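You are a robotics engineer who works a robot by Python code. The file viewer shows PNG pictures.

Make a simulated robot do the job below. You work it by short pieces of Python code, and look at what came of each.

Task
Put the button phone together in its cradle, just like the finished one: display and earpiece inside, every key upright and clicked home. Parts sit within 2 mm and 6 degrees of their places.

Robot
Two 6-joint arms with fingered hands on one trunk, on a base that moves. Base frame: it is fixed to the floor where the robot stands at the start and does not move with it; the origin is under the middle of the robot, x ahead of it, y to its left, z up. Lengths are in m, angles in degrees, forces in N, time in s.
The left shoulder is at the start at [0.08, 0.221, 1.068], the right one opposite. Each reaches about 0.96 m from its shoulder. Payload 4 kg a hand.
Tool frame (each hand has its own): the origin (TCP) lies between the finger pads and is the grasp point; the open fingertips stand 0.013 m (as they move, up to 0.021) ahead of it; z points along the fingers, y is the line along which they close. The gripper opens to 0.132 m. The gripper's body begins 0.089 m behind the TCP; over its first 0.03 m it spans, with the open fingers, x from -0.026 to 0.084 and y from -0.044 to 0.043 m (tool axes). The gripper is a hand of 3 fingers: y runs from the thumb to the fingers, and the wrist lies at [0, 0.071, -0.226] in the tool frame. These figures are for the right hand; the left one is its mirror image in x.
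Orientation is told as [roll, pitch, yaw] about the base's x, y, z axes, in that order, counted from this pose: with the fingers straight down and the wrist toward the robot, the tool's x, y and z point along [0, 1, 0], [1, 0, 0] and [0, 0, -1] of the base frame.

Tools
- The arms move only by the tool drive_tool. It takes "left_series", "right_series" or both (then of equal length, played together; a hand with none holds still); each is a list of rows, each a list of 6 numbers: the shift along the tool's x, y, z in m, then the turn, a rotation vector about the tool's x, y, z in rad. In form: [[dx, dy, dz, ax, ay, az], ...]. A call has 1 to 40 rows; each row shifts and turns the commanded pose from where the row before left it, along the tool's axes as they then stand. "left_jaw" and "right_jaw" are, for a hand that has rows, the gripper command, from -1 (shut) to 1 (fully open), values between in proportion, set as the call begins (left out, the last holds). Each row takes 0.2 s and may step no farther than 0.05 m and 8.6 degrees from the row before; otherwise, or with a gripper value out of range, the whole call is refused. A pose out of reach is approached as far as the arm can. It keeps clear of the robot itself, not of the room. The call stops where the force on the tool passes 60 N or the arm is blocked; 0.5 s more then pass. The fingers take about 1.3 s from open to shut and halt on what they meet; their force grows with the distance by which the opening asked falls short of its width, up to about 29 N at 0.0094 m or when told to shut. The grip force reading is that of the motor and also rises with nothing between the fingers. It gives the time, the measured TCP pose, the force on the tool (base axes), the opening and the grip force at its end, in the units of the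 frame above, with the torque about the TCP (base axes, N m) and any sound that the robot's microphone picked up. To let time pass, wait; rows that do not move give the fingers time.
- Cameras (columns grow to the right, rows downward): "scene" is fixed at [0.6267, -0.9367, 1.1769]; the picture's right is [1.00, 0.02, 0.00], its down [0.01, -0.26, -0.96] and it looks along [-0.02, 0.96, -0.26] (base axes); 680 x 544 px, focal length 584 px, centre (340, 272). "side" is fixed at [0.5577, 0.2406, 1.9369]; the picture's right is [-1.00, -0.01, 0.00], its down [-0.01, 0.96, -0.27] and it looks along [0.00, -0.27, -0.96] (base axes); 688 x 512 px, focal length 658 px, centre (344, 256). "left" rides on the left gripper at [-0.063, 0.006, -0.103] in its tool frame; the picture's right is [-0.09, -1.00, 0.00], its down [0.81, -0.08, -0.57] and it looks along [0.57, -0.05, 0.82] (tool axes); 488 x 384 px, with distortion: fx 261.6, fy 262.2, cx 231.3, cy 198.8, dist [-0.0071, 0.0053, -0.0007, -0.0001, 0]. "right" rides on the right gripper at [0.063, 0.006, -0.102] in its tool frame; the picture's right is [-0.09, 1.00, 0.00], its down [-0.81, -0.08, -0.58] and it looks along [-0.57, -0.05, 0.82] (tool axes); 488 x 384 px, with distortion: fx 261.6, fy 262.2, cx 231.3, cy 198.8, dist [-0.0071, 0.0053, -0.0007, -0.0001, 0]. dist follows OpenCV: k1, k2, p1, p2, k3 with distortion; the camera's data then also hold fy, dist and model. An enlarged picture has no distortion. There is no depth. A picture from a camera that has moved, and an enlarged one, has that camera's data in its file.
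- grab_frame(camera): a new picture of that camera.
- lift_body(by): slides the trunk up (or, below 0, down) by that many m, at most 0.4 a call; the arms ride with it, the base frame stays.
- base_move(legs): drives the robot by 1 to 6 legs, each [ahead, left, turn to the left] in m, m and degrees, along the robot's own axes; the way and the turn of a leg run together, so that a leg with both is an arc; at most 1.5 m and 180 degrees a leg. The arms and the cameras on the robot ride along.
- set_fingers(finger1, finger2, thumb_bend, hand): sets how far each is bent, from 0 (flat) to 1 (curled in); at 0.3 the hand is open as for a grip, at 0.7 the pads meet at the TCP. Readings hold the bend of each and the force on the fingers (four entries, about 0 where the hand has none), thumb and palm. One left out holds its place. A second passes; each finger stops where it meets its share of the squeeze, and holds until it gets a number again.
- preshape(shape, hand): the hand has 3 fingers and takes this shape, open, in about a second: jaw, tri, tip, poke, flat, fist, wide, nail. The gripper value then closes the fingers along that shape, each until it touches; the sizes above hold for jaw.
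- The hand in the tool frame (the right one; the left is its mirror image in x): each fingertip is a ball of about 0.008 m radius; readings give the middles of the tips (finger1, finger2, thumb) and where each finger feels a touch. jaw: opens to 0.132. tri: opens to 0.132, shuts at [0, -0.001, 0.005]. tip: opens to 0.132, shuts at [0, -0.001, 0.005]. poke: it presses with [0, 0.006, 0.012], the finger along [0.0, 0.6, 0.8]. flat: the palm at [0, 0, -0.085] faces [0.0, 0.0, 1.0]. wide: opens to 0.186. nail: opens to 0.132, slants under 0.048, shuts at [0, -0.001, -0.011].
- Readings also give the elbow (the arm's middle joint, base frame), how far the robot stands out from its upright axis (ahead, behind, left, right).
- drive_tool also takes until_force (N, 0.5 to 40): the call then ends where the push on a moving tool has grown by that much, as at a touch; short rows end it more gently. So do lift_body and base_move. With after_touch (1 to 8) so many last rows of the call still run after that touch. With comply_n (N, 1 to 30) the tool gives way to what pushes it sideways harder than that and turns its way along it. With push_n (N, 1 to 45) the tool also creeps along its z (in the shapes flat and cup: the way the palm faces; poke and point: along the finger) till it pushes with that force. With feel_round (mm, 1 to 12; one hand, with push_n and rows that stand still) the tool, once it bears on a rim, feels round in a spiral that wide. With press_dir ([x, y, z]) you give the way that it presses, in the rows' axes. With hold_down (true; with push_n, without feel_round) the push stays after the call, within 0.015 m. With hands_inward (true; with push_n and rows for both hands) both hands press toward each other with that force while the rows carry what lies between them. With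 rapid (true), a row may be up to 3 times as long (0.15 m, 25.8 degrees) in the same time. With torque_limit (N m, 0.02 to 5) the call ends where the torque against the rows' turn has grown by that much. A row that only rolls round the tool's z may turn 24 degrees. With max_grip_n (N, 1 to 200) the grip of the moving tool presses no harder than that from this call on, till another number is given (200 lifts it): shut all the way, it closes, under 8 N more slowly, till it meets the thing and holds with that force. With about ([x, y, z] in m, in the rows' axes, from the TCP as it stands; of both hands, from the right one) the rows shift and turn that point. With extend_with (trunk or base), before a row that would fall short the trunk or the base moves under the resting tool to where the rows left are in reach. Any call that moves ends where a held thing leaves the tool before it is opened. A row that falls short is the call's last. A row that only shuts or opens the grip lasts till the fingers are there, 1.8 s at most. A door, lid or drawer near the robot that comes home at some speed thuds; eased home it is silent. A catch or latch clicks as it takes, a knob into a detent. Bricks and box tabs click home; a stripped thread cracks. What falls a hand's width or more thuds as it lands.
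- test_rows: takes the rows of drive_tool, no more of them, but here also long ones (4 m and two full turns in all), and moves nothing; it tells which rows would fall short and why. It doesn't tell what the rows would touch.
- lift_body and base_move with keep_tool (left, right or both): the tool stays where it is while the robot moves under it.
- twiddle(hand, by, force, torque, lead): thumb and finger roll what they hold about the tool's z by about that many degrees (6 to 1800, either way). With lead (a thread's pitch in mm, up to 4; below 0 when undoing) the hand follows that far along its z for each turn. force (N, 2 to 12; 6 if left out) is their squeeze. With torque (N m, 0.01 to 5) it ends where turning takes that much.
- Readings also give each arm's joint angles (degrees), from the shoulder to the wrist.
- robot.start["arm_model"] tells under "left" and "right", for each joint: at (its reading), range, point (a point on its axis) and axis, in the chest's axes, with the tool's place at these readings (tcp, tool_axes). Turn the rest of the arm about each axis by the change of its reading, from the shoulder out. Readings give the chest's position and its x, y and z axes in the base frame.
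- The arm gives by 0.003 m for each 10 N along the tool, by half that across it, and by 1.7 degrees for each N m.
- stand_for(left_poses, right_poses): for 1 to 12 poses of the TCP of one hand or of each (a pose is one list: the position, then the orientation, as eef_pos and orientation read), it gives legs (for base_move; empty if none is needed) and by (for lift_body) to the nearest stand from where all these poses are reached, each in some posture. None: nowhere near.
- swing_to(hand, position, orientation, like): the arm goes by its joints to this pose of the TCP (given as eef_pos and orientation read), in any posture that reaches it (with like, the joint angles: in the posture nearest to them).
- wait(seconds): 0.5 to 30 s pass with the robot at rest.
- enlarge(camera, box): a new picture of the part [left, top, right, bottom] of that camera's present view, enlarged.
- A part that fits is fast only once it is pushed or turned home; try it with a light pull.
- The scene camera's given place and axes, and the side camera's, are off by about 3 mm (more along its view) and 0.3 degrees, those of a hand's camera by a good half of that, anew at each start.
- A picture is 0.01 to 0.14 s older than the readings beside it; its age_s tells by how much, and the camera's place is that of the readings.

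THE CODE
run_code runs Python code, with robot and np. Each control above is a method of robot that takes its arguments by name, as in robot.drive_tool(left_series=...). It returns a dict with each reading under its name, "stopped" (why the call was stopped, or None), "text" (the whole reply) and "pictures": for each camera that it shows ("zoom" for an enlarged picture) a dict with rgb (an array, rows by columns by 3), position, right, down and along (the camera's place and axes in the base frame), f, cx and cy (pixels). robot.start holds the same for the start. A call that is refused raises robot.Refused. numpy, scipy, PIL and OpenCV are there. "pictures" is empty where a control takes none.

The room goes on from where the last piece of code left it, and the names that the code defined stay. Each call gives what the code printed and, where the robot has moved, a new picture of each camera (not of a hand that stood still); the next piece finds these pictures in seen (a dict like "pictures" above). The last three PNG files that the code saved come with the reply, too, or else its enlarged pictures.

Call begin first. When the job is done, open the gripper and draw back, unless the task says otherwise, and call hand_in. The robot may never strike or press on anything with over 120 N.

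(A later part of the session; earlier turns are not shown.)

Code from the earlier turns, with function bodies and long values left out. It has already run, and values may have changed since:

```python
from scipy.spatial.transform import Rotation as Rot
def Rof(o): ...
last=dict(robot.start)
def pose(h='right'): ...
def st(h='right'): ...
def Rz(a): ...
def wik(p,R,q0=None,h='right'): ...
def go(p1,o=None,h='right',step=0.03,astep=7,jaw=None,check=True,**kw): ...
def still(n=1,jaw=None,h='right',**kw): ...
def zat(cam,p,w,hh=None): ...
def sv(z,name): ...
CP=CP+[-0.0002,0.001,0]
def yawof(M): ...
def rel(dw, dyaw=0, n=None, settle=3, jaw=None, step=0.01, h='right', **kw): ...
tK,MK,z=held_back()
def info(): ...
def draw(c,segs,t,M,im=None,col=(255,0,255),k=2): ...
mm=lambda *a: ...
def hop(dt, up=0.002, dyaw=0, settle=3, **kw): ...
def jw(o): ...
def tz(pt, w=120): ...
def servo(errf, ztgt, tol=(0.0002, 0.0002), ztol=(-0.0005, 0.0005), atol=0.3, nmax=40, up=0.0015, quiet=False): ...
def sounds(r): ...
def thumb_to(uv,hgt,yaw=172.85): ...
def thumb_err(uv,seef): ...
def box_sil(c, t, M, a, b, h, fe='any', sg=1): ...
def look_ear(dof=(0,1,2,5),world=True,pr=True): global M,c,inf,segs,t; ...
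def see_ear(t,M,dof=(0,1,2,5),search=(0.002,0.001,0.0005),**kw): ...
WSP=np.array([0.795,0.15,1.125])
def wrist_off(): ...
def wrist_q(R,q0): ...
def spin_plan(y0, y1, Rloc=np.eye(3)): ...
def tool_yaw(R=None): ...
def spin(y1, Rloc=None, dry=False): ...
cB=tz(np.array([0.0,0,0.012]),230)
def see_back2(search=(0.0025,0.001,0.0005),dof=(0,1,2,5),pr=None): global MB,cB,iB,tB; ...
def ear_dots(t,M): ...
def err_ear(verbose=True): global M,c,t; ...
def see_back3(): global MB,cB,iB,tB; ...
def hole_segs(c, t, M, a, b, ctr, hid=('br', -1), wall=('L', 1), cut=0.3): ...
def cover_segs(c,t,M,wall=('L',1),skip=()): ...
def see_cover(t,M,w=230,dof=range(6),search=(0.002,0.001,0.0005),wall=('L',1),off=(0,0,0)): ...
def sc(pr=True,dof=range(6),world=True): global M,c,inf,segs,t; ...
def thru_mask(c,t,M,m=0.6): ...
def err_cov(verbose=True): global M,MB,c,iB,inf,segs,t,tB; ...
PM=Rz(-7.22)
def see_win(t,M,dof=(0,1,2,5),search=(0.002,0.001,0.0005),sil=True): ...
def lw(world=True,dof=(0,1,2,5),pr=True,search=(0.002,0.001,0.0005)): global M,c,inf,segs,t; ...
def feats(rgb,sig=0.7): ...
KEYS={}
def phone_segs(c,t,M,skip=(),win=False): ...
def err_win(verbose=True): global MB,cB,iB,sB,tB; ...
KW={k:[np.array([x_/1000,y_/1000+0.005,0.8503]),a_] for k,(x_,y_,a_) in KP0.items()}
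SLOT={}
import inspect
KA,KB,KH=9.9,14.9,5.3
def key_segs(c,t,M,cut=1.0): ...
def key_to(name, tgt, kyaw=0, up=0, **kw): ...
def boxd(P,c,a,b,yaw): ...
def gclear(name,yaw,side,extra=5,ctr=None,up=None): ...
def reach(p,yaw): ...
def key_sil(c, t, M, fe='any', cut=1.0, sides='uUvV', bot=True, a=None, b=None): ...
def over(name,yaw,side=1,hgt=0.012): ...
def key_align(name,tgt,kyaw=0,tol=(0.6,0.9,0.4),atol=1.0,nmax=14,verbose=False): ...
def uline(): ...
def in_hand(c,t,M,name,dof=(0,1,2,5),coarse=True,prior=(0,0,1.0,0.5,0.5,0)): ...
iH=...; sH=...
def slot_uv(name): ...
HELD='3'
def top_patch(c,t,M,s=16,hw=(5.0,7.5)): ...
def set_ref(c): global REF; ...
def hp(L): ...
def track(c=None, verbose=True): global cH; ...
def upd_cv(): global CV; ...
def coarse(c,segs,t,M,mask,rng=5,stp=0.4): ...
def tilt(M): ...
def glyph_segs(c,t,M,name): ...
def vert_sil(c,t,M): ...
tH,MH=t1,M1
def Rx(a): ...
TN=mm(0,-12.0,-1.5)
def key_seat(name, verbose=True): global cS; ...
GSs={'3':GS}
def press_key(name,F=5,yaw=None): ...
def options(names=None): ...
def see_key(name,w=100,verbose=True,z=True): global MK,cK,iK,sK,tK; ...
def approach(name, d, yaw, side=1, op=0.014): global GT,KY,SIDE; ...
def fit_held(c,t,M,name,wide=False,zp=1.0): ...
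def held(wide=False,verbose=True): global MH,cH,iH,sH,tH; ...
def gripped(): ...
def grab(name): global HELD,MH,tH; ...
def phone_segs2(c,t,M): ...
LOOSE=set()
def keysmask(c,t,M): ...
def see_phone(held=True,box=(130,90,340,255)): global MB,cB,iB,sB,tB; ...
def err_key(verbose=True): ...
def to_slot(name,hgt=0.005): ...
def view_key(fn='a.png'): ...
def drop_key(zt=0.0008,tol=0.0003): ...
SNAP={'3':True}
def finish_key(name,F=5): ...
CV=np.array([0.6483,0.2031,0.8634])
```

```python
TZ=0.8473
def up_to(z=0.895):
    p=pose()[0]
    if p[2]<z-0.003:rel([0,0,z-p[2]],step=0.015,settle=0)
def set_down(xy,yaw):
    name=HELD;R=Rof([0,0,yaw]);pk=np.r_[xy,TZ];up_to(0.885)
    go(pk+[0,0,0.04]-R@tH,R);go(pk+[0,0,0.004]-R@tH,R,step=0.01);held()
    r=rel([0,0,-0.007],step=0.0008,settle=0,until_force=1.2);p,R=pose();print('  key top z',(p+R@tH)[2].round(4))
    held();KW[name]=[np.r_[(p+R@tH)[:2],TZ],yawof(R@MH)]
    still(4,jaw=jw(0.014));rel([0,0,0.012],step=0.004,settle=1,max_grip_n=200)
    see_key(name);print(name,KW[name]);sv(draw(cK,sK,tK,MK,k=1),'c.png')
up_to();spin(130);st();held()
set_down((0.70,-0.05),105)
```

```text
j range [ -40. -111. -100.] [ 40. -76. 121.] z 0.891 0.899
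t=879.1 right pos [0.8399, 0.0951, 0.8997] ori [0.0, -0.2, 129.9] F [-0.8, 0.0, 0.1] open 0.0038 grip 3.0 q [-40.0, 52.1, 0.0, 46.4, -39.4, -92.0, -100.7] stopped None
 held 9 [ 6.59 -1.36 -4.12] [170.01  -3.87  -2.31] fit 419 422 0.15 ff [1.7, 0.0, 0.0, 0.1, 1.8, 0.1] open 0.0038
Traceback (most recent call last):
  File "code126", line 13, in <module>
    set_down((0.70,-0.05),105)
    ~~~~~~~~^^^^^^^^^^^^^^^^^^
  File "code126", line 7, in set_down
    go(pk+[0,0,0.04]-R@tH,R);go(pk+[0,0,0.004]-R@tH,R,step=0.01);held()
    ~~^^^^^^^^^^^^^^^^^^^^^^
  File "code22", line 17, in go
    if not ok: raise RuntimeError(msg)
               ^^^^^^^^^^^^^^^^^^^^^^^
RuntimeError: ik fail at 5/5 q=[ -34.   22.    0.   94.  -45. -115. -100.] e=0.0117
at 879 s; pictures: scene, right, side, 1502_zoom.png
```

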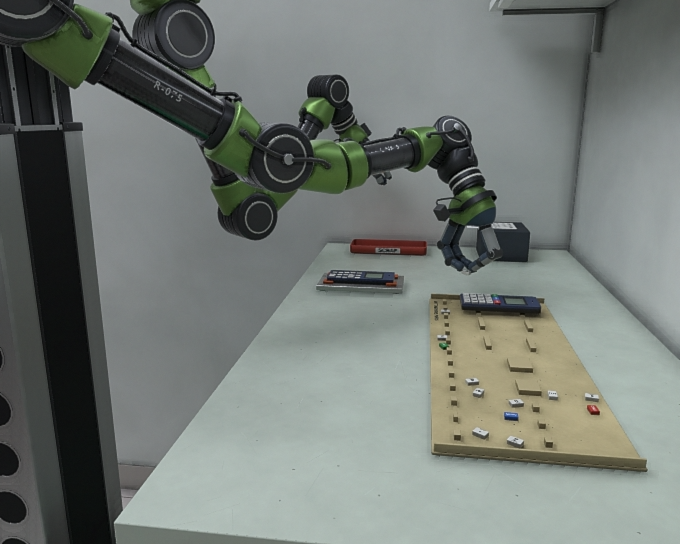

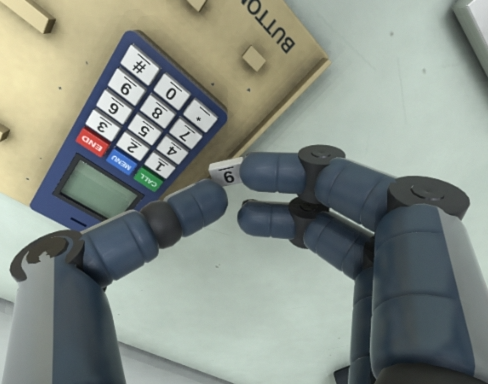

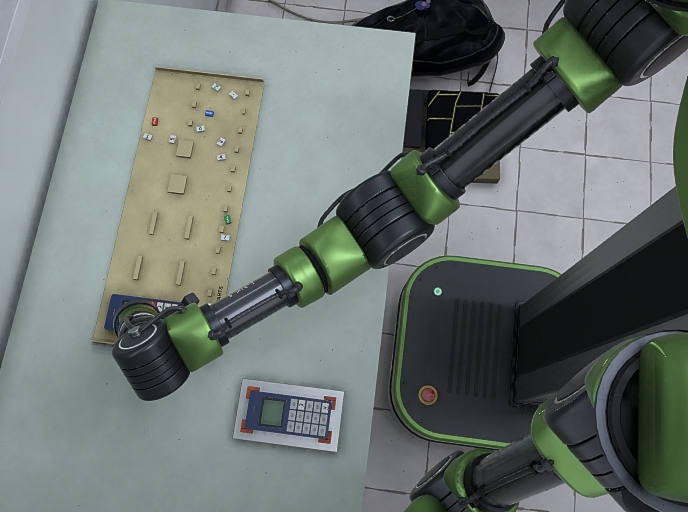

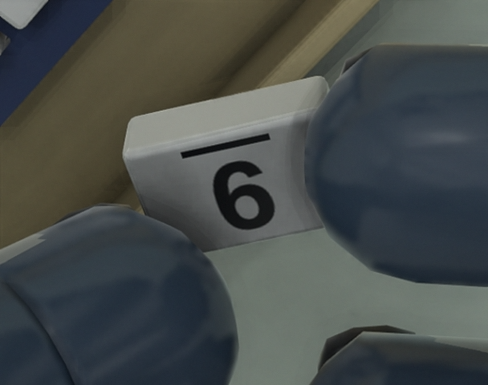

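```python
info();p,R=pose();z=zat('scene',p+R@tH,40);sv(z,'a.png')
def yaw_range(p,b):
    ys=[y for y in range(60,345,4) if b+'(' in reach(np.array(p),y) and abs(wik(np.array(p),Rof([0,0,y]),[0,25,0,90,-30,-70,-120] if b=='A' else [0,25,0,90,30,-70,120])[0][4])<90]
    return (min(ys),max(ys)) if ys else None
for p_ in [(0.70,-0.05),(0.70,-0.25),(0.80,0.17),(0.88,0.2),(0.99,-0.15)]:
    print(p_,[yaw_range((*p_,0.86),b) for b in 'AB'])
```

```text
tips [[11.4, 10.7, -10.6], [-12.3, 8.7, -11.0], [-0.7, -11.9, -12.2]] touch [[7.7, 5.5, -3.1], None, [4.4, -9.1, -2.2]] F None ff [1.7, 0.0, 0.0, 0.1, 1.8, 0.1] open 0.0038
(0.7, -0.05) [(108, 188), (208, 288)]
(0.7, -0.25) [(88, 164), (184, 264)]
(0.8, 0.17) [(128, 204), (224, 300)]
(0.88, 0.2) [None, None]
(0.99, -0.15) [None, None]
at 879 s; pictures: a.png
```

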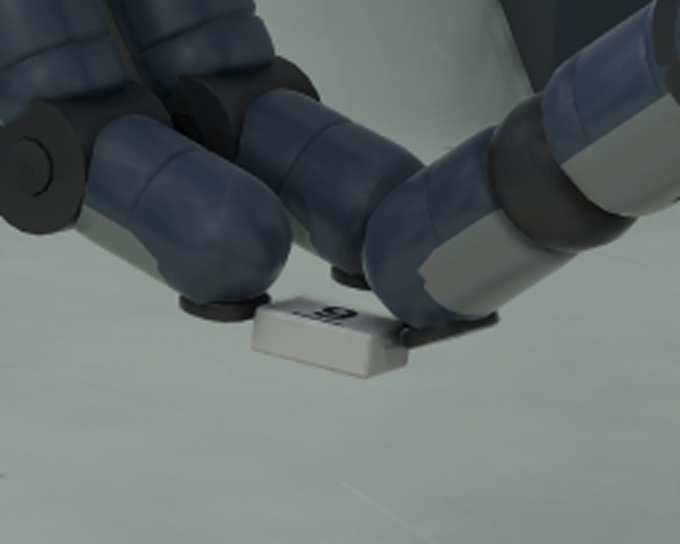

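```python
def yr(p,dz=0):
    out=[]
    for b,q0,sg in (('A',[0,25,0,90,-30,-70,-120],-1),('B',[0,25,0,90,30,-70,120],1)):
        az=np.degrees(np.arctan2(p[1]+0.21,p[0]-0.235));ys=[];q=q0
        for d in range(4,150,3):
            y=az+180+sg*d;q1,e,_=wik(np.array([p[0],p[1],0.846-dz]),Rof([0,0,y]),q);q2,e2,_=wik(np.array([p[0],p[1],0.89-dz]),Rof([0,0,y]),q1)
            if e<1e-4 and e2<1e-4 and max(abs(q1[5]),abs(q2[5]))<113 and abs(q1[6])<170 and q1[3]>12:ys.append(round(y));q=q1
        out.append((min(ys),max(ys)) if ys else None)
    return out
for p_ in [(0.70,-0.05),(0.72,0.05),(0.73,0.1),(0.78,0.15),(0.80,-0.2),(0.88,-0.15),(0.91,-0.21)]:
    print(p_,round(np.hypot(p_[0]-.235,p_[1]+.21),2),yr(p_),yr(p_,0.08))
print(last['chest'] if 'chest' in last else [k for k in last if 'trunk' in k or 'chest' in k])
```

```text
(0.7, -0.05) 0.49 [(117, 189), (209, 281)] [(102, 189), (209, 296)]
(0.72, 0.05) 0.55 [(120, 198), (218, 299)] [(102, 198), (218, 314)]
(0.73, 0.1) 0.58 [(115, 202), (222, 309)] [(94, 202), (222, 330)]
(0.78, 0.15) 0.65 [(107, 203), (223, 319)] [(134, 206), (223, 292)]
(0.8, -0.2) 0.57 [(90, 171), (191, 272)] [(72, 171), (191, 290)]
(0.88, -0.15) 0.65 [(73, 175), (195, 297)] [(103, 178), (195, 267)]
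(0.91, -0.21) 0.68 [(92, 170), (190, 268)] [(119, 173), (187, 241)]
['trunk travel left (down, up)', 'chest position', 'chest axes']
at 879 s; pictures: none, as the robot has not moved
```

```python
set_down((0.727,0.085),119)
```

```text
held 9 [ 6.75 -1.13 -4.47] [170.03  -3.79  -3.16] fit 415 415 0.09 ff [1.8, 0.1, 0.0, 0.0, 1.9, 0.0] open 0.0036
STOPPED stopped in row 9 (right hand): the force on the tool changed by as much as was asked; the commanded pose now lies on the row's line, as far along as the tool got
  key top z 0.846
 held 9 [ 6.43 -1.21 -4.51] [171.    -1.66  -1.65] fit 414 414 0.08 ff [2.4, 0.0, 0.0, 0.0, 2.5, 0.0] open 0.004
9 tool [ 6.43 -0.8   8.61] yaw 171.25 {'n': 506, 'N': 506, 'med': 0.11, 'inl': 506, 'per': {0: (-0.02, 61), 1: (0.02, 61), 2: (0.0, 36), 3: (-0.01, 36)}, 'dz': -1.83}
9 [array([0.7289, 0.0871, 0.8473]), 37.84937984374163]
at 887 s; pictures: scene, right, side, c.png
```

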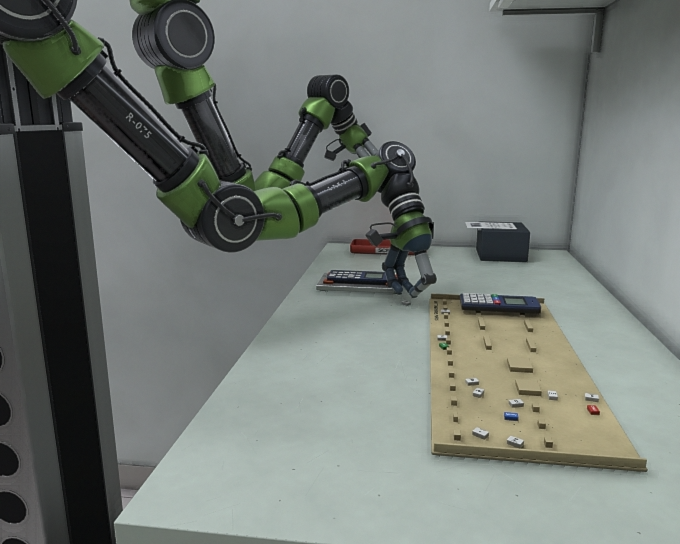

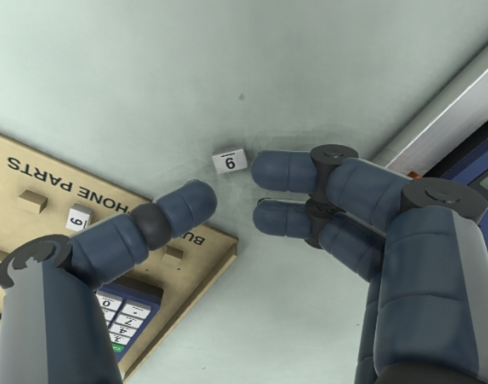

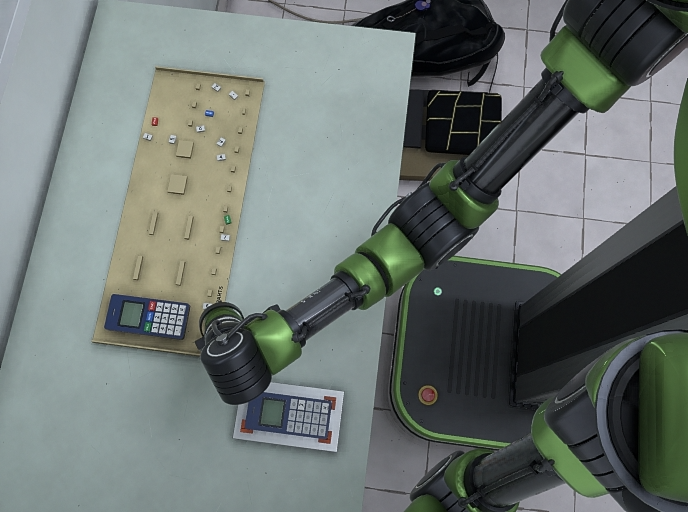

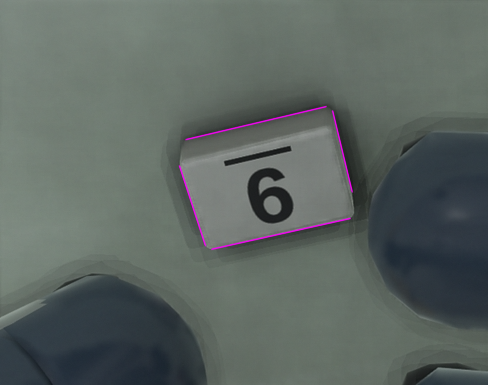

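```python
TZ=0.8457;KW['9'][0][2]=TZ
if approach('6',270,175,side=1): grab('6')
```

```text
6 tool [ 8.99 -3.54 10.12] yaw 0.05 {'n': 194, 'N': 194, 'med': 0.05, 'inl': 194, 'per': {0: (-0.0, 61), 1: (-0.0, 61), 2: (0.0, 36), 3: (0.0, 36)}, 'dz': 0.03}
glyph points 155
6 aligned 3 [ 6.76 -1.58 -4.45] -1.14 inl 500 500 touch [None, None, [0.0, -0.0331, -0.0153]] F [-3.07, -1.07, 3.28]
  tips [[12.4, 15.0, -10.3], [-12.6, 15.0, -11.2], [0.4, -15.8, -11.7]] touch [None, None, [0.0, -33.1, -15.3]] F [-3.07, -1.07, 3.28] ff [0.1, 0.0, 0.1, 0.1, 4.6, 0.1] open 0.0131
  tips [[12.0, 12.2, -10.7], [-12.5, 7.7, -12.0], [0.4, -10.1, -11.6]] touch [[6.6, 7.0, -3.1], None, [0.0, -34.6, -17.7]] F [-1.42, -0.07, 2.58] ff [2.9, 0.1, 0.1, 0.0, 6.1, 0.0] open 0.0046
 held 6 [ 7.59 -0.12 -5.04] [-5.52 -2.49 -0.21] fit 405 405 0.07 ff [2.9, 0.1, 0.1, 0.0, 6.1, 0.0] open 0.0046
 held 6 [ 7.7  -0.6  -5.13] [-5.64 -3.42 -2.54] fit 398 398 0.08 ff [2.4, 0.1, 0.0, 0.0, 2.5, 0.0] open 0.0044
at 903 s; pictures: scene, right, side, a.png, b.png
```

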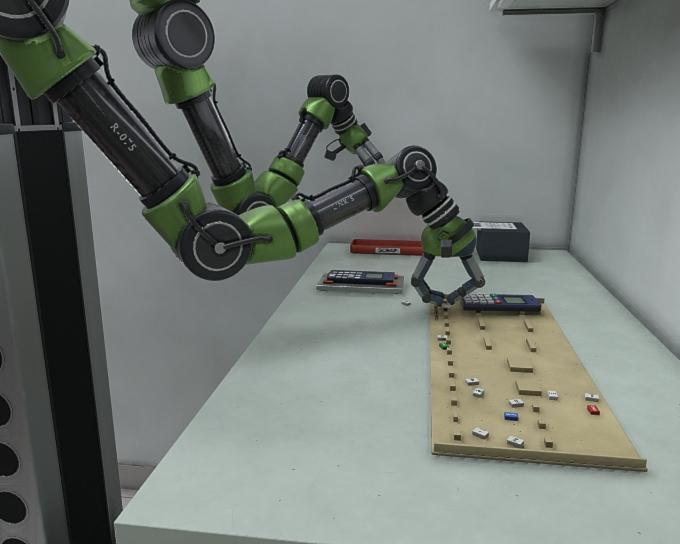

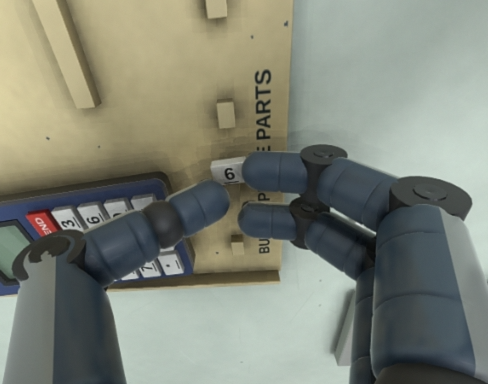

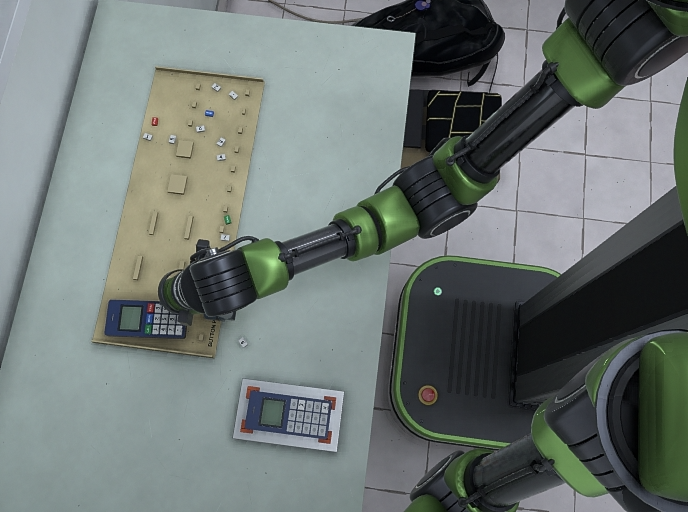

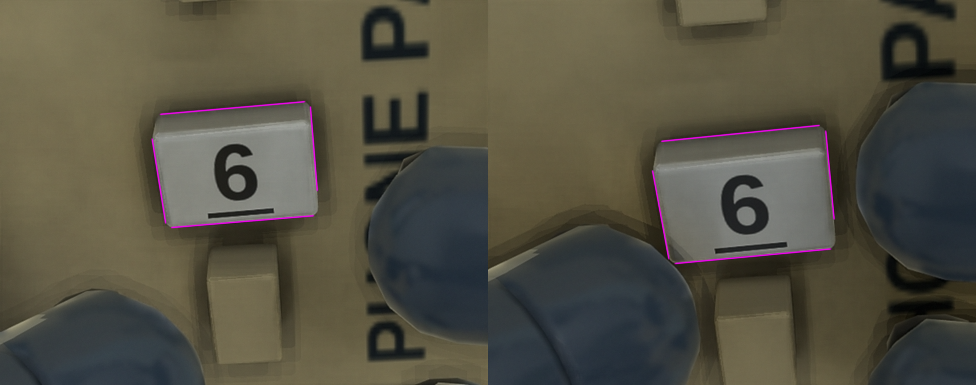

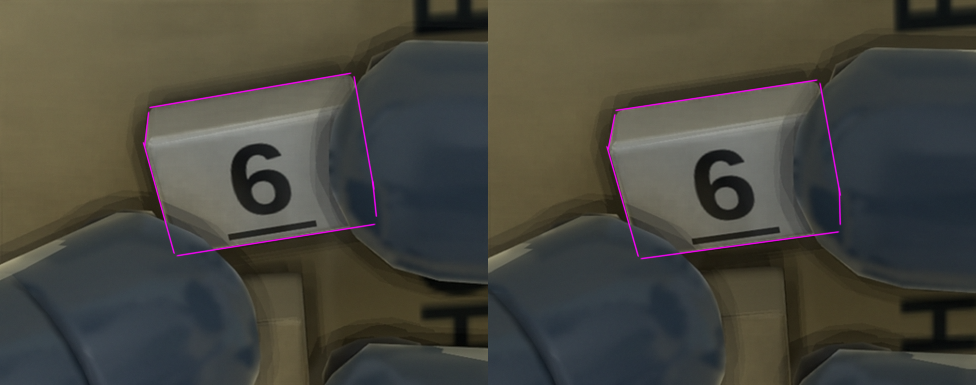

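```python
up_to(0.90);spin(257);held()
to_slot('6');st();e,ang=err_key();view_key()
sv(zat('side',[0.87,0.05,0.86],150),'b.png')
```

```text
j range [ -40. -111. -116.] [ 40. -69. 132.] z 0.891 0.899
 held 6 [ 7.23 -0.5  -3.81] [-5.73 -1.12  0.11] fit 373 403 0.23 ff [2.7, 0.0, 0.0, 0.0, 2.8, 0.0] open 0.0042
t=920.0 right pos [0.6087, 0.1911, 0.8719] ori [-0.2, 0.4, -103.2] F [0.4, -0.3, 0.8] open 0.0047 grip 4.3 q [-50.1, 20.1, 0.0, 97.0, 21.4, -82.4, 150.1] stopped None
 held 6 [ 7.72 -0.9  -5.07] [-5.37 -2.05 -2.61] fit 382 385 0.08 ff [2.4, 0.1, 0.1, 0.1, 2.5, 0.0] open 0.0047
 err [2.29 0.63 7.7 ] [-2.38 -1.62 -0.85] fit 283 284 0.07 F [0.38, 0.2, 0.25] CVest [0.6473 0.2033 0.8637]
at 920 s; pictures: scene, right, side, a.png, b.png
```

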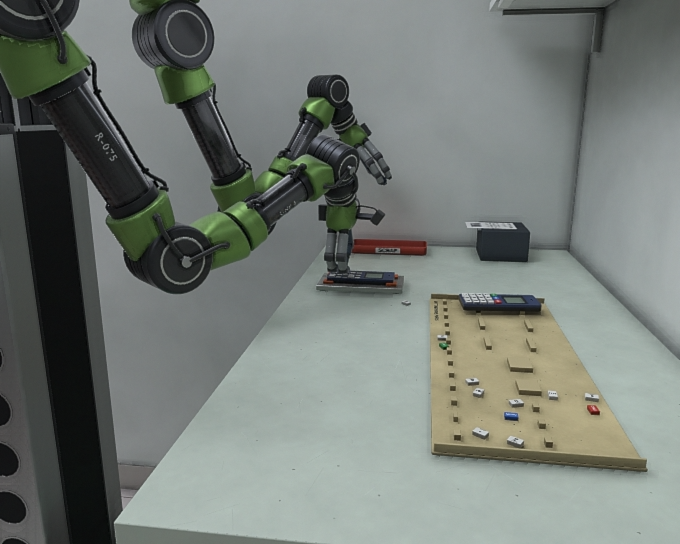

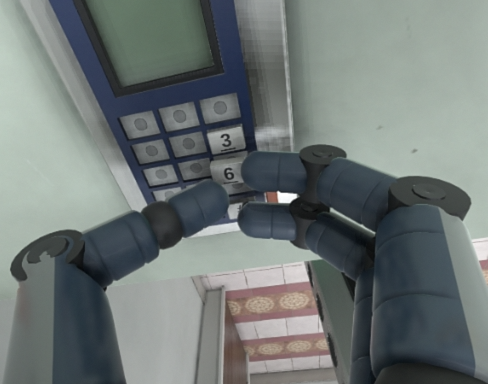

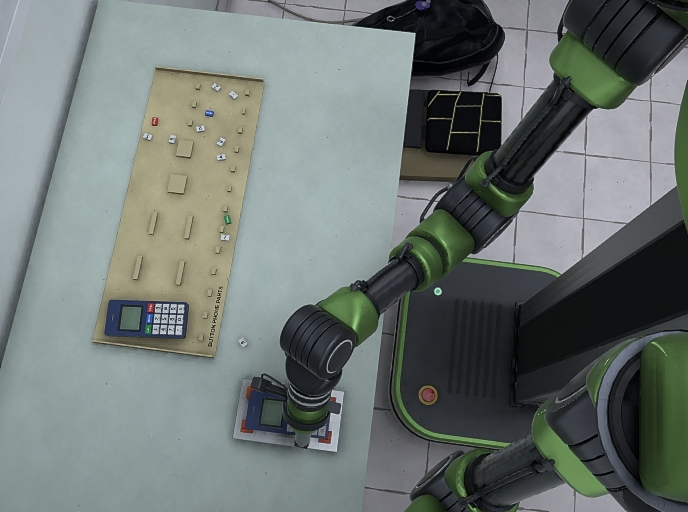

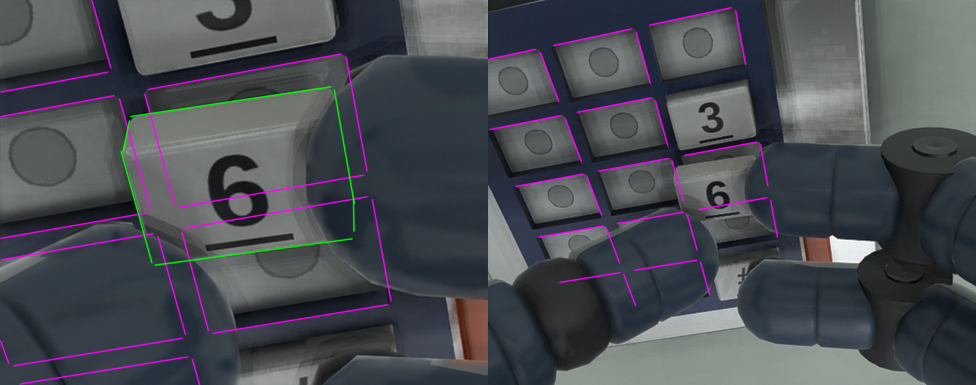

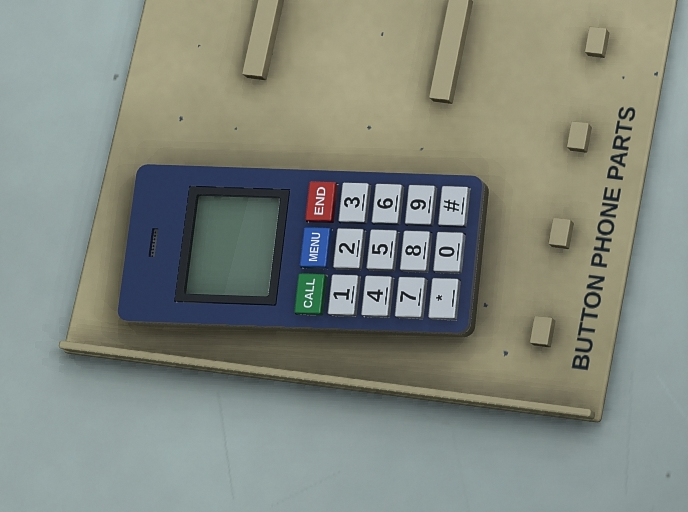

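```python
def held(wide=False,verbose=True):
    global tH,MH,iH,sH,cH
    cH=tz(tH,82);tH,MH,iH,sH=fit_held(cH,tH,MH,HELD,wide)
    zc=np.clip(tH[2],-0.0053,-0.0042);fl=''
    if zc!=tH[2]:
        fl='z was %.2f'%(tH[2]*1000);t=CP+(tH-CP)*(zc-CP[2])/(tH[2]-CP[2]);tH,MH,iH,sH=fit_held(cH,t,MH,HELD,zp=60)
    if verbose:print(' held',HELD,(tH*1000).round(2),tilt(MH),'fit',iH['inl'],iH['n'],iH['med'],'ff',last['right_finger forces'],'open',last['right_opening'],fl)
def put_key():
    name=HELD;e=drop_key()
    if e is False:return
    if np.abs(e[:2]).max()<0.55:finish_key(name)
    else:print('not seated?')
put_key()
```

```text
aligned after 6 [[0.53, 0.02, -0.08, -0.04], [-0.65, -0.3, 1.22, 0.05], [-0.23, -0.01, 0.82, 0.0]]
 held 6 [ 7.82 -0.7  -4.62] [-5.17  2.24 -1.75] fit 410 416 0.1 ff [2.1, 0.0, 0.1, 0.0, 3.6, 0.0] open 0.0035 
 err [-0.22 -0.01  0.87] [-1.23  2.56  0.02] fit 285 286 0.06 F [-0.35, 0.14, 1.42] CVest [0.6479 0.2035 0.8629]
6 seat (u,v if top is 2.9 high) [-0.67  0.4 ] yaw 0.54 128 255
CV [0.6481 0.2018 0.8631]
not seated?
at 933 s; pictures: scene, right, side, a.png, b.png
```

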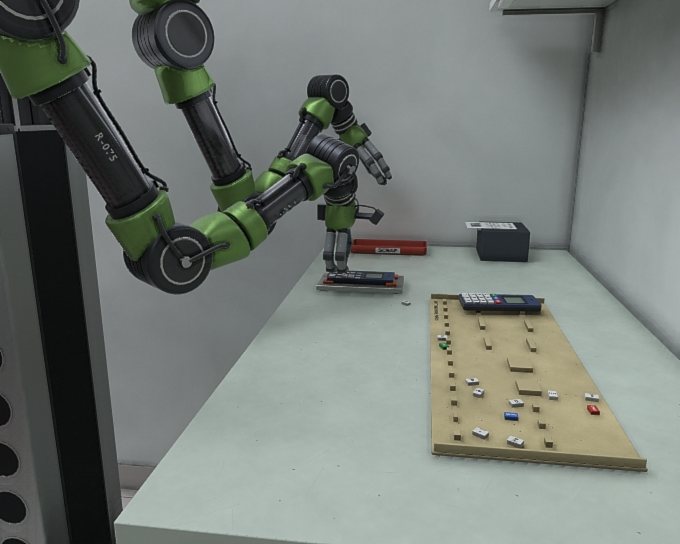

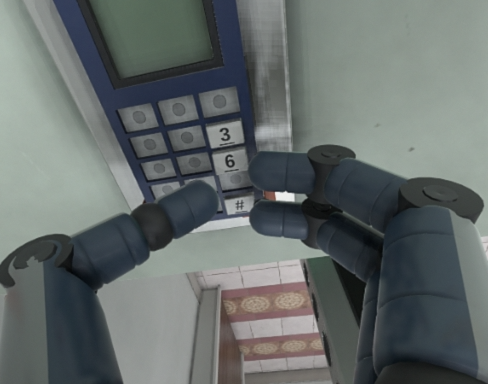

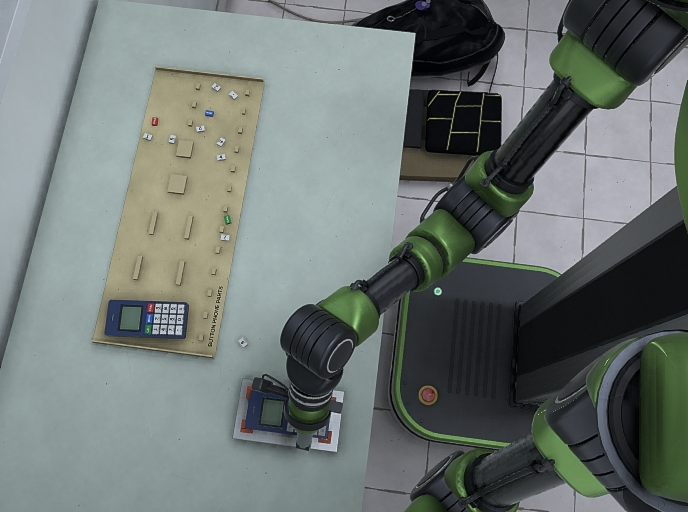

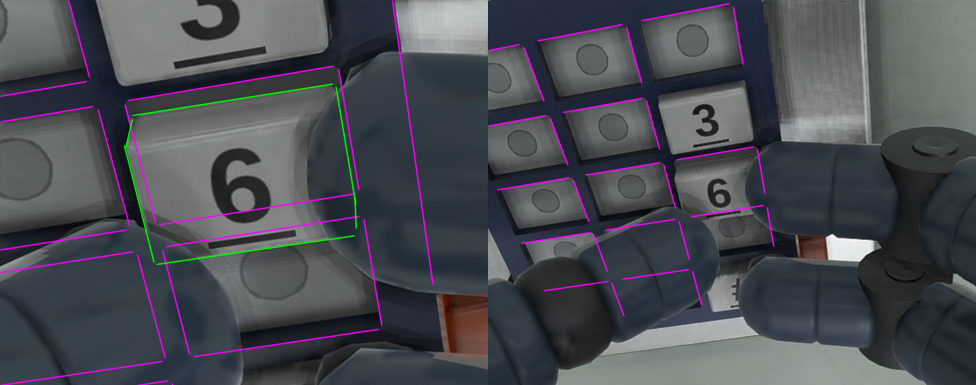

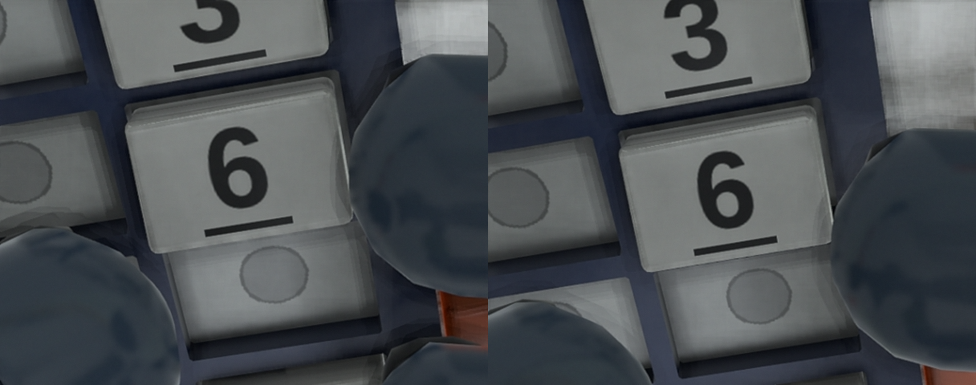

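```python
def key_pose(name):
    see_phone(held=False);t=tB+MB@(slot_uv(name)+mm(0,0,3.8));c=tz(t,82);best=None
    for rv in ([0,0,0],[0,12,0],[0,-12,0],[10,0,0],[-10,0,0]):
        t1,M1,i1,sg=fit_held(c,t,MB@Rot.from_rotvec(np.radians(rv)).as_matrix(),name,wide=True,zp=0.5)
        if best is None or i1['inl']>best[2]['inl']:best=(t1,M1,i1,sg)
    t1,M1,i1,sg=best;print(name,'top',((MB.T@(t1-tB)-slot_uv(name))*1000).round(2),'rot',np.degrees(Rot.from_matrix(MB.T@M1).as_rotvec()).round(1),i1['inl'],i1['n'],i1['med'])
    return c,t1,M1,sg
c,t,M,sg=key_pose('6');sv(draw(c,sg,t,M),'a.png');c,t,M,sg=key_pose('3')
sv(zat('scene',CV+PM@slot_uv('6'),40),'b.png')
```

```text
6 top [0.75 0.14 4.75] rot [ 0.1 14.9 -0. ] 460 467 0.11
3 top [ 0.36 -0.09  3.7 ] rot [-0.2  0.4  0.2] 431 442 0.19
at 933 s; pictures: a.png, b.png
```

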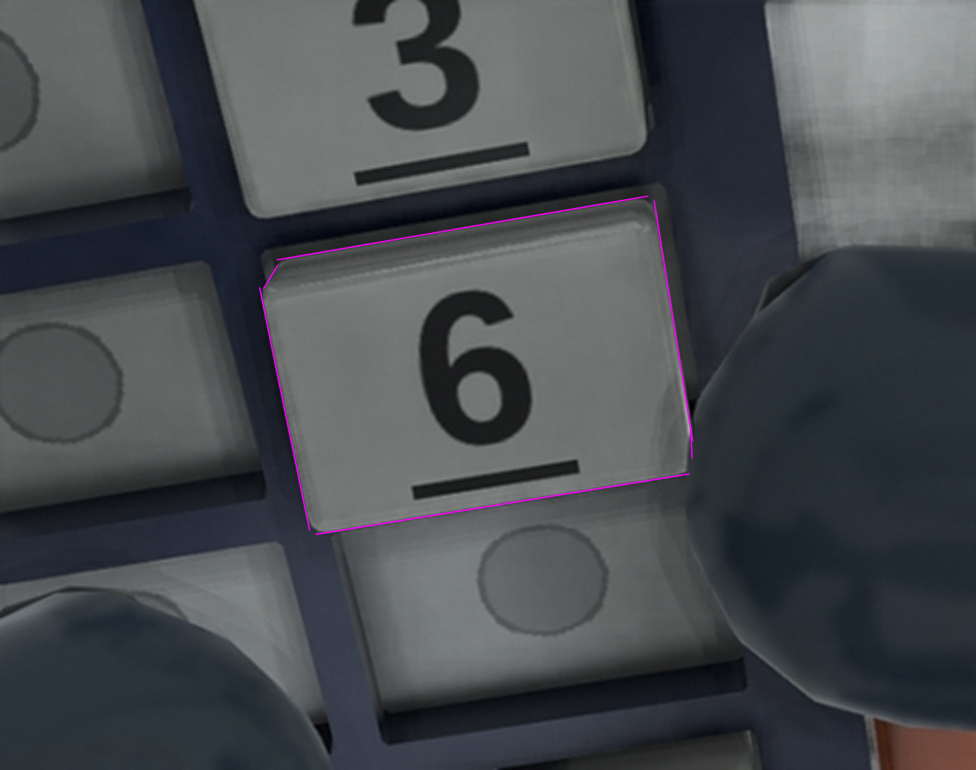

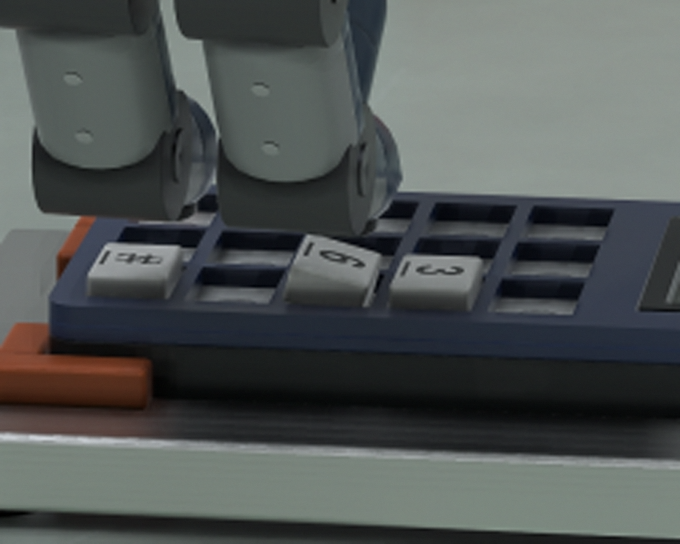

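```python
KS=1.0072
def err_key(verbose=True):
    held(verbose=verbose);see_phone();tT=CP+(tH-CP)*KS
    Mr=MB.T@MH;c0=MB.T@(tT-tB)-slot_uv(HELD);e=c0-Mr[:,2]*KH*0.00075
    e[2]=c0[2]-KH/1000*Mr[2,2]-(abs(Mr[2,0])*(KA-1.4)+abs(Mr[2,1])*(KB-1.4))/2000*0.6
    ang=np.degrees(Rot.from_matrix(Mr).as_rotvec())
    if verbose:print(' err',(e*1000).round(2),ang.round(2),'fit',iB['inl'],iB['n'],iB['med'],'F',last.get('right_mean force'),'CVest',(pose()[0]+pose()[1]@tB).round(4))
    assert iH['inl']>0.8*iH['n'] and iH['n']>80 and iB['inl']>0.75*iB['n'] and iB['n']>60,('bad fit',iH['inl'],iH['n'],iB['inl'],iB['n'])
    assert gripped(),'lost'
    return e,ang
def thumb_at(tg,R,tol=0.0006,n=8):
    go(CV+PM@tg-R@TN,R,step=0.006);still(2)
    for i in range(n):
        see_phone(held=False);e=MB.T@(TN-tB)-tg;print('  thumb',(e*1000).round(1),iB['inl'],iB['n'],last.get('right_touch'))
        if np.abs(e).max()<tol:return True
        hop(-MB@e*0.7,up=0.001)
R=Rof([0,0,262.8])@Rx(-7)
thumb_at(slot_uv('6')+mm(-12.6,0,7.5),R,tol=0.0008)
rel([0,0,-0.0047],step=0.001,until_force=1.5);see_phone(held=False);print((MB.T@(TN-tB)-slot_uv('6'))*1000);info()
z1=zat('scene',CV+PM@slot_uv('6'),40)
r=rel(PM@[0.0035,0,0],step=0.0005,until_force=1.0,settle=1);info();see_phone(held=False);print((MB.T@(TN-tB)-slot_uv('6'))*1000)
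z2=zat('scene',CV+PM@slot_uv('6'),40);sv(np.hstack([z1['rgb'],z2['rgb']]),'b.png');sv(cB,'a.png')
```

```text
thumb [-0.   0.5  0.1] 205 222 None
[-12.8302   0.001    2.5116]
  tips [[12.1, 14.2, -10.7], [-12.0, 12.9, -10.5], [-0.9, -14.6, -11.9]] touch [] F [0.17, -0.23, -0.19] ff [0.0, 0.0, 0.0, 0.0, 0.0, 0.0] open 0.0125
  tips [[12.1, 14.2, -10.7], [-12.0, 12.9, -10.5], [-0.9, -14.6, -11.9]] touch [] F None ff [0.0, 0.1, 0.2, 0.0, 0.4, 0.0] open 0.0125
[-9.6514  0.5423  2.5502]
at 938 s; pictures: scene, right, side, b.png, a.png
```

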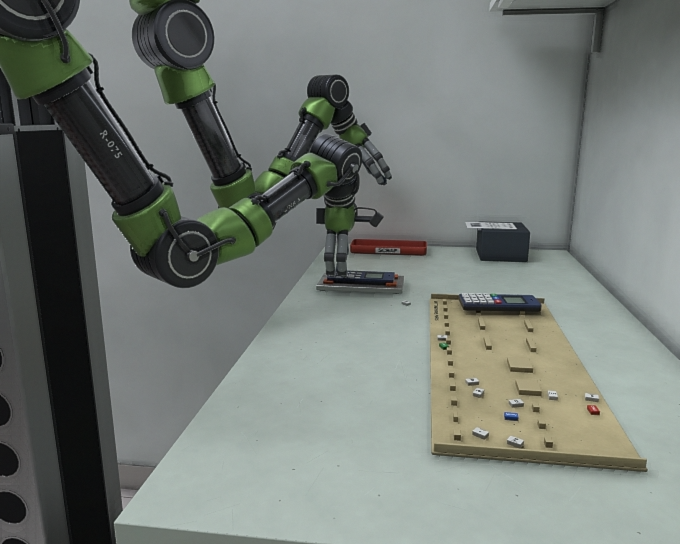

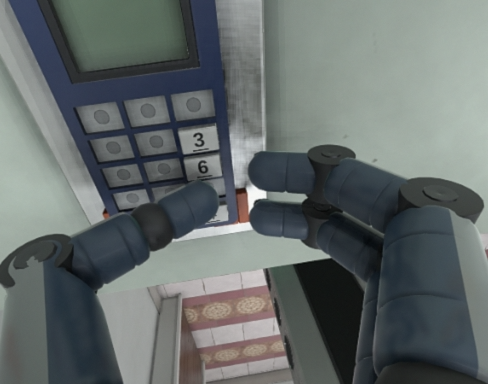

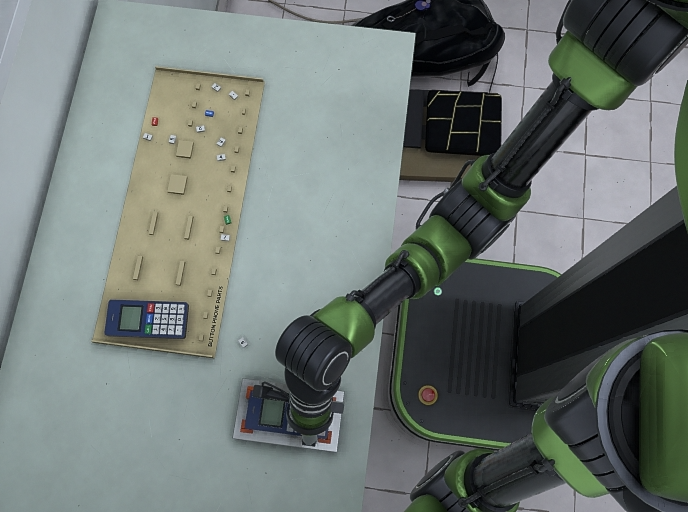

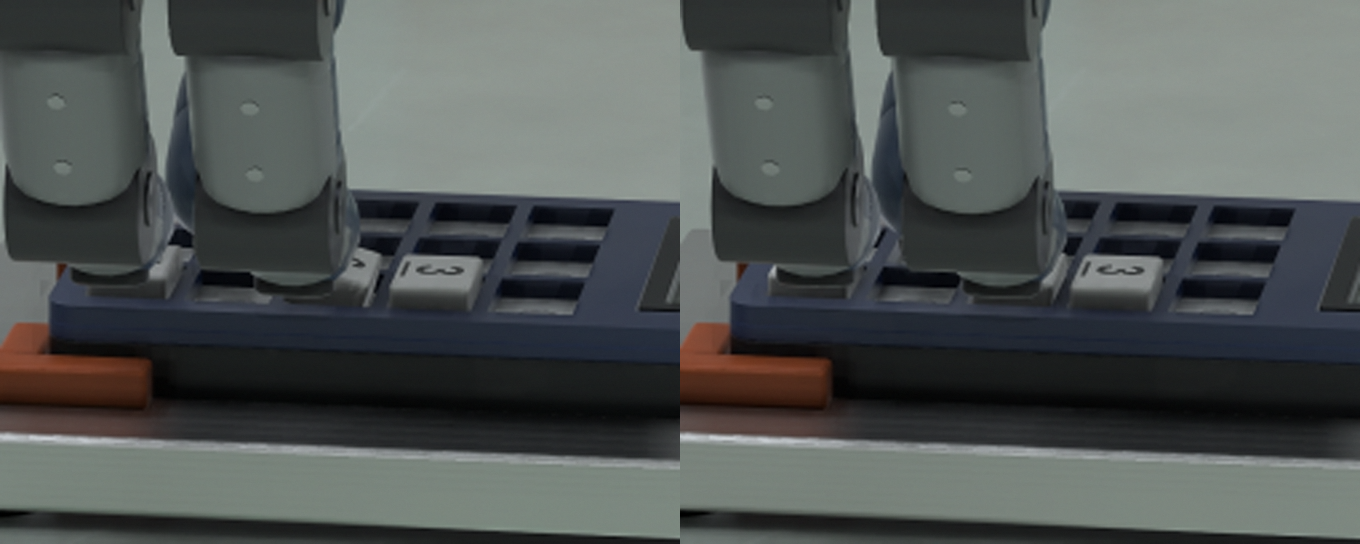

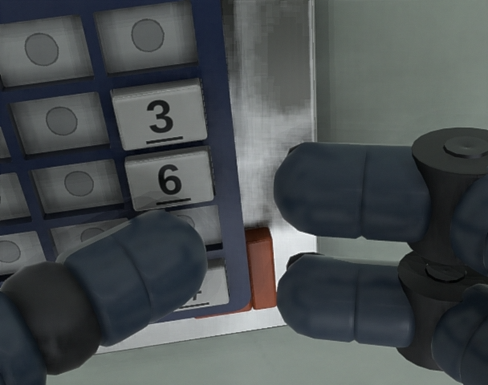

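```python
rel(PM@[-0.0015,0,0.006],step=0.002)
key_pose('6');e=key_seat('6')
if np.abs(e[:2]).max()<0.55:finish_key('6')
```

```text
6 top [0.62 0.17 3.75] rot [ 0.4  0.1 -0.2] 452 495 0.13
6 seat (u,v if top is 2.9 high) [0.18 0.24] yaw 0.06 376 423
  thumb [-0.3 -0.3  4.1] 249 249
STOPPED stopped in row 12 (right hand): the force on the tool changed by as much as was asked; the commanded pose now lies on the row's line, as far along as the tool got
   ['heard: snap', "stopped in row 12 (right hand): the force on the tool changed by as much as was asked; the commanded pose now lies on the row's line, as far along as the tool got"]
  tips [[12.1, 14.2, -10.7], [-12.0, 12.9, -10.5], [-0.9, -14.6, -11.9]] touch [None, None, [0.9, -13.7, -0.9]] F None ff [0.0, 0.0, 0.0, 0.0, 2.5, 0.1] open 0.0114
  thumb [-0.4  0.2  0.2]
6 seat (u,v if top is 2.9 high) [-0.    0.01] yaw 0.11 352 392
6 snap True
at 945 s; pictures: scene, right, side, c.png
```

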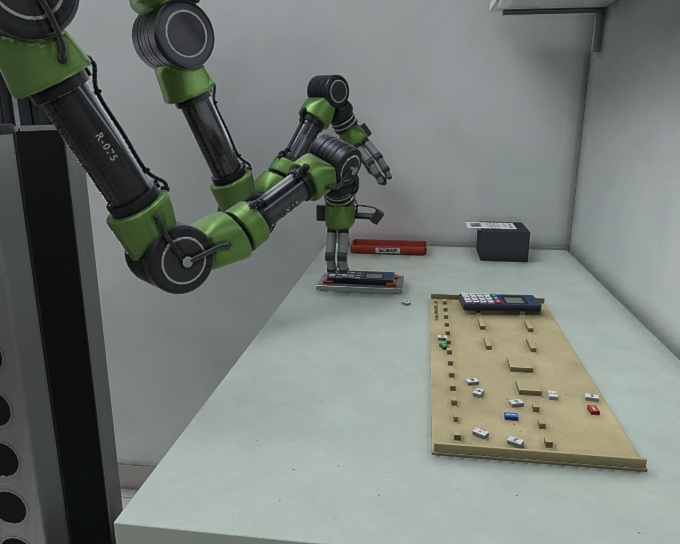

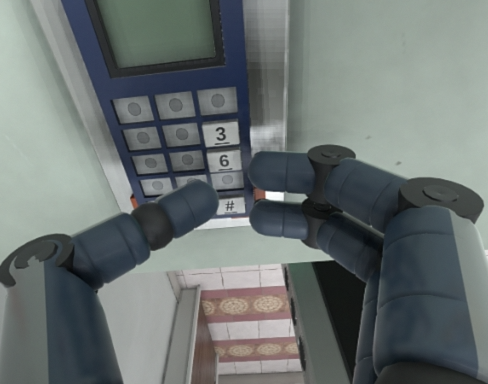

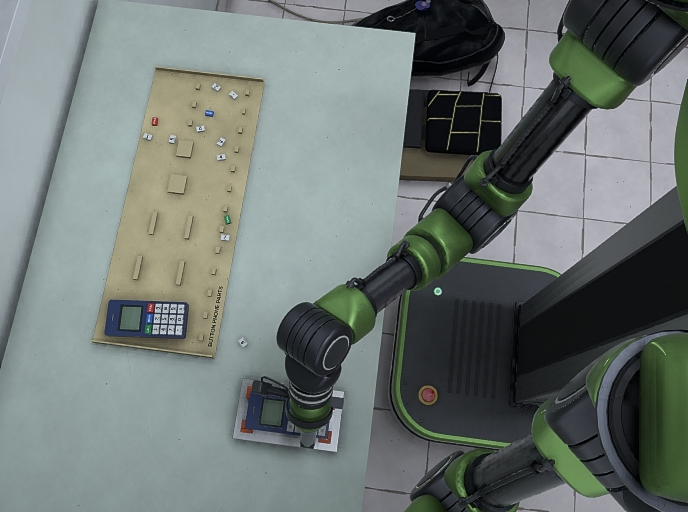

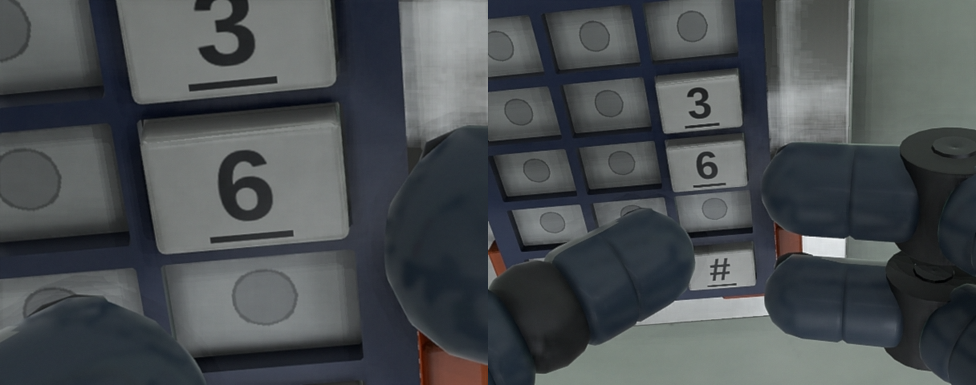

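```python
def approach(name,d,yaw,side=1,op=0.014,zt=-5.05):
    global KY,SIDE,GT
    KY=yawof(Rof([0,0,yaw]).T@Rz(KW[name][1]));SIDE=side;GT=d
    up_to(0.89)
    if abs(last['right_opening']-op)>0.001:still(1,jaw=jw(op),max_grip_n=200)
    over(name,yaw,side,hgt=0.014);see_key(name,verbose=False)
    if name not in GSs:
        GSs[name]=glyph_segs(cK,tK,MK,name);print('glyph points',len(GSs[name]),'dz',iK['dz'])
    a=draw(cK,sK,tK,MK,k=1);sv(a,'a.png')
    r=key_to(name,mm(6.4*side,-1.5,1.0),KY,until_force=2.5);see_key(name,verbose=False)
    if not r['stopped']:r=key_to(name,mm(6.4*side,-1.5,-4.3),KY,until_force=2.5)
    if r['stopped']:print('STOPPED',r['stopped']);info();return False
    ok=key_align(name,mm(6.4*side,-1.3,zt),KY,tol=(0.7,0.9,0.3),atol=1.5,nmax=20)
    sv(np.hstack([a,draw(cK,sK,tK,MK,k=1)]),'a.png')
    if max(last['right_finger forces'])>1.5:info();print('touching');return False
    return ok
if approach('9',270,297):
    grab('9');to_slot('9');err_key();view_key('c.png')
```

```text
9 aligned 4 [ 6.66 -1.99 -5.07] -10.78 inl 406 492 touch None F [0.16, 0.03, 0.0]
  tips [[11.9, 12.4, -10.2], [-11.5, 8.8, -11.2], [-0.9, -10.7, -11.5]] touch [[7.3, 6.3, -2.6], None, [5.2, -9.4, -2.9]] F [-0.06, 0.18, 0.02] ff [2.5, 0.0, 0.0, 0.1, 2.7, 0.0] open 0.0057
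 held 9 [ 6.43 -0.79 -4.79] [-12.33  -2.09   1.66] fit 340 416 0.27 ff [2.5, 0.0, 0.0, 0.1, 2.7, 0.0] open 0.0057 z was -5.46
 held 9 [ 6.46 -0.75 -4.78] [-12.26  -2.86   2.21] fit 334 415 0.28 ff [2.3, 0.0, 0.0, 0.0, 2.4, 0.0] open 0.0056 z was -5.62
 held 9 [ 6.99 -0.75 -5.23] [-12.06  -5.43   0.1 ] fit 364 413 0.25 ff [2.8, 0.0, 0.0, 0.0, 2.8, 0.0] open 0.004 
 err [ 2.21 -1.66  3.88] [-0.84 -5.27 -0.65] fit 381 385 0.11 F [0.19, -0.65, 0.09] CVest [0.6477 0.2032 0.8644]
at 968 s; pictures: scene, right, side, a.png, b.png, c.png
```

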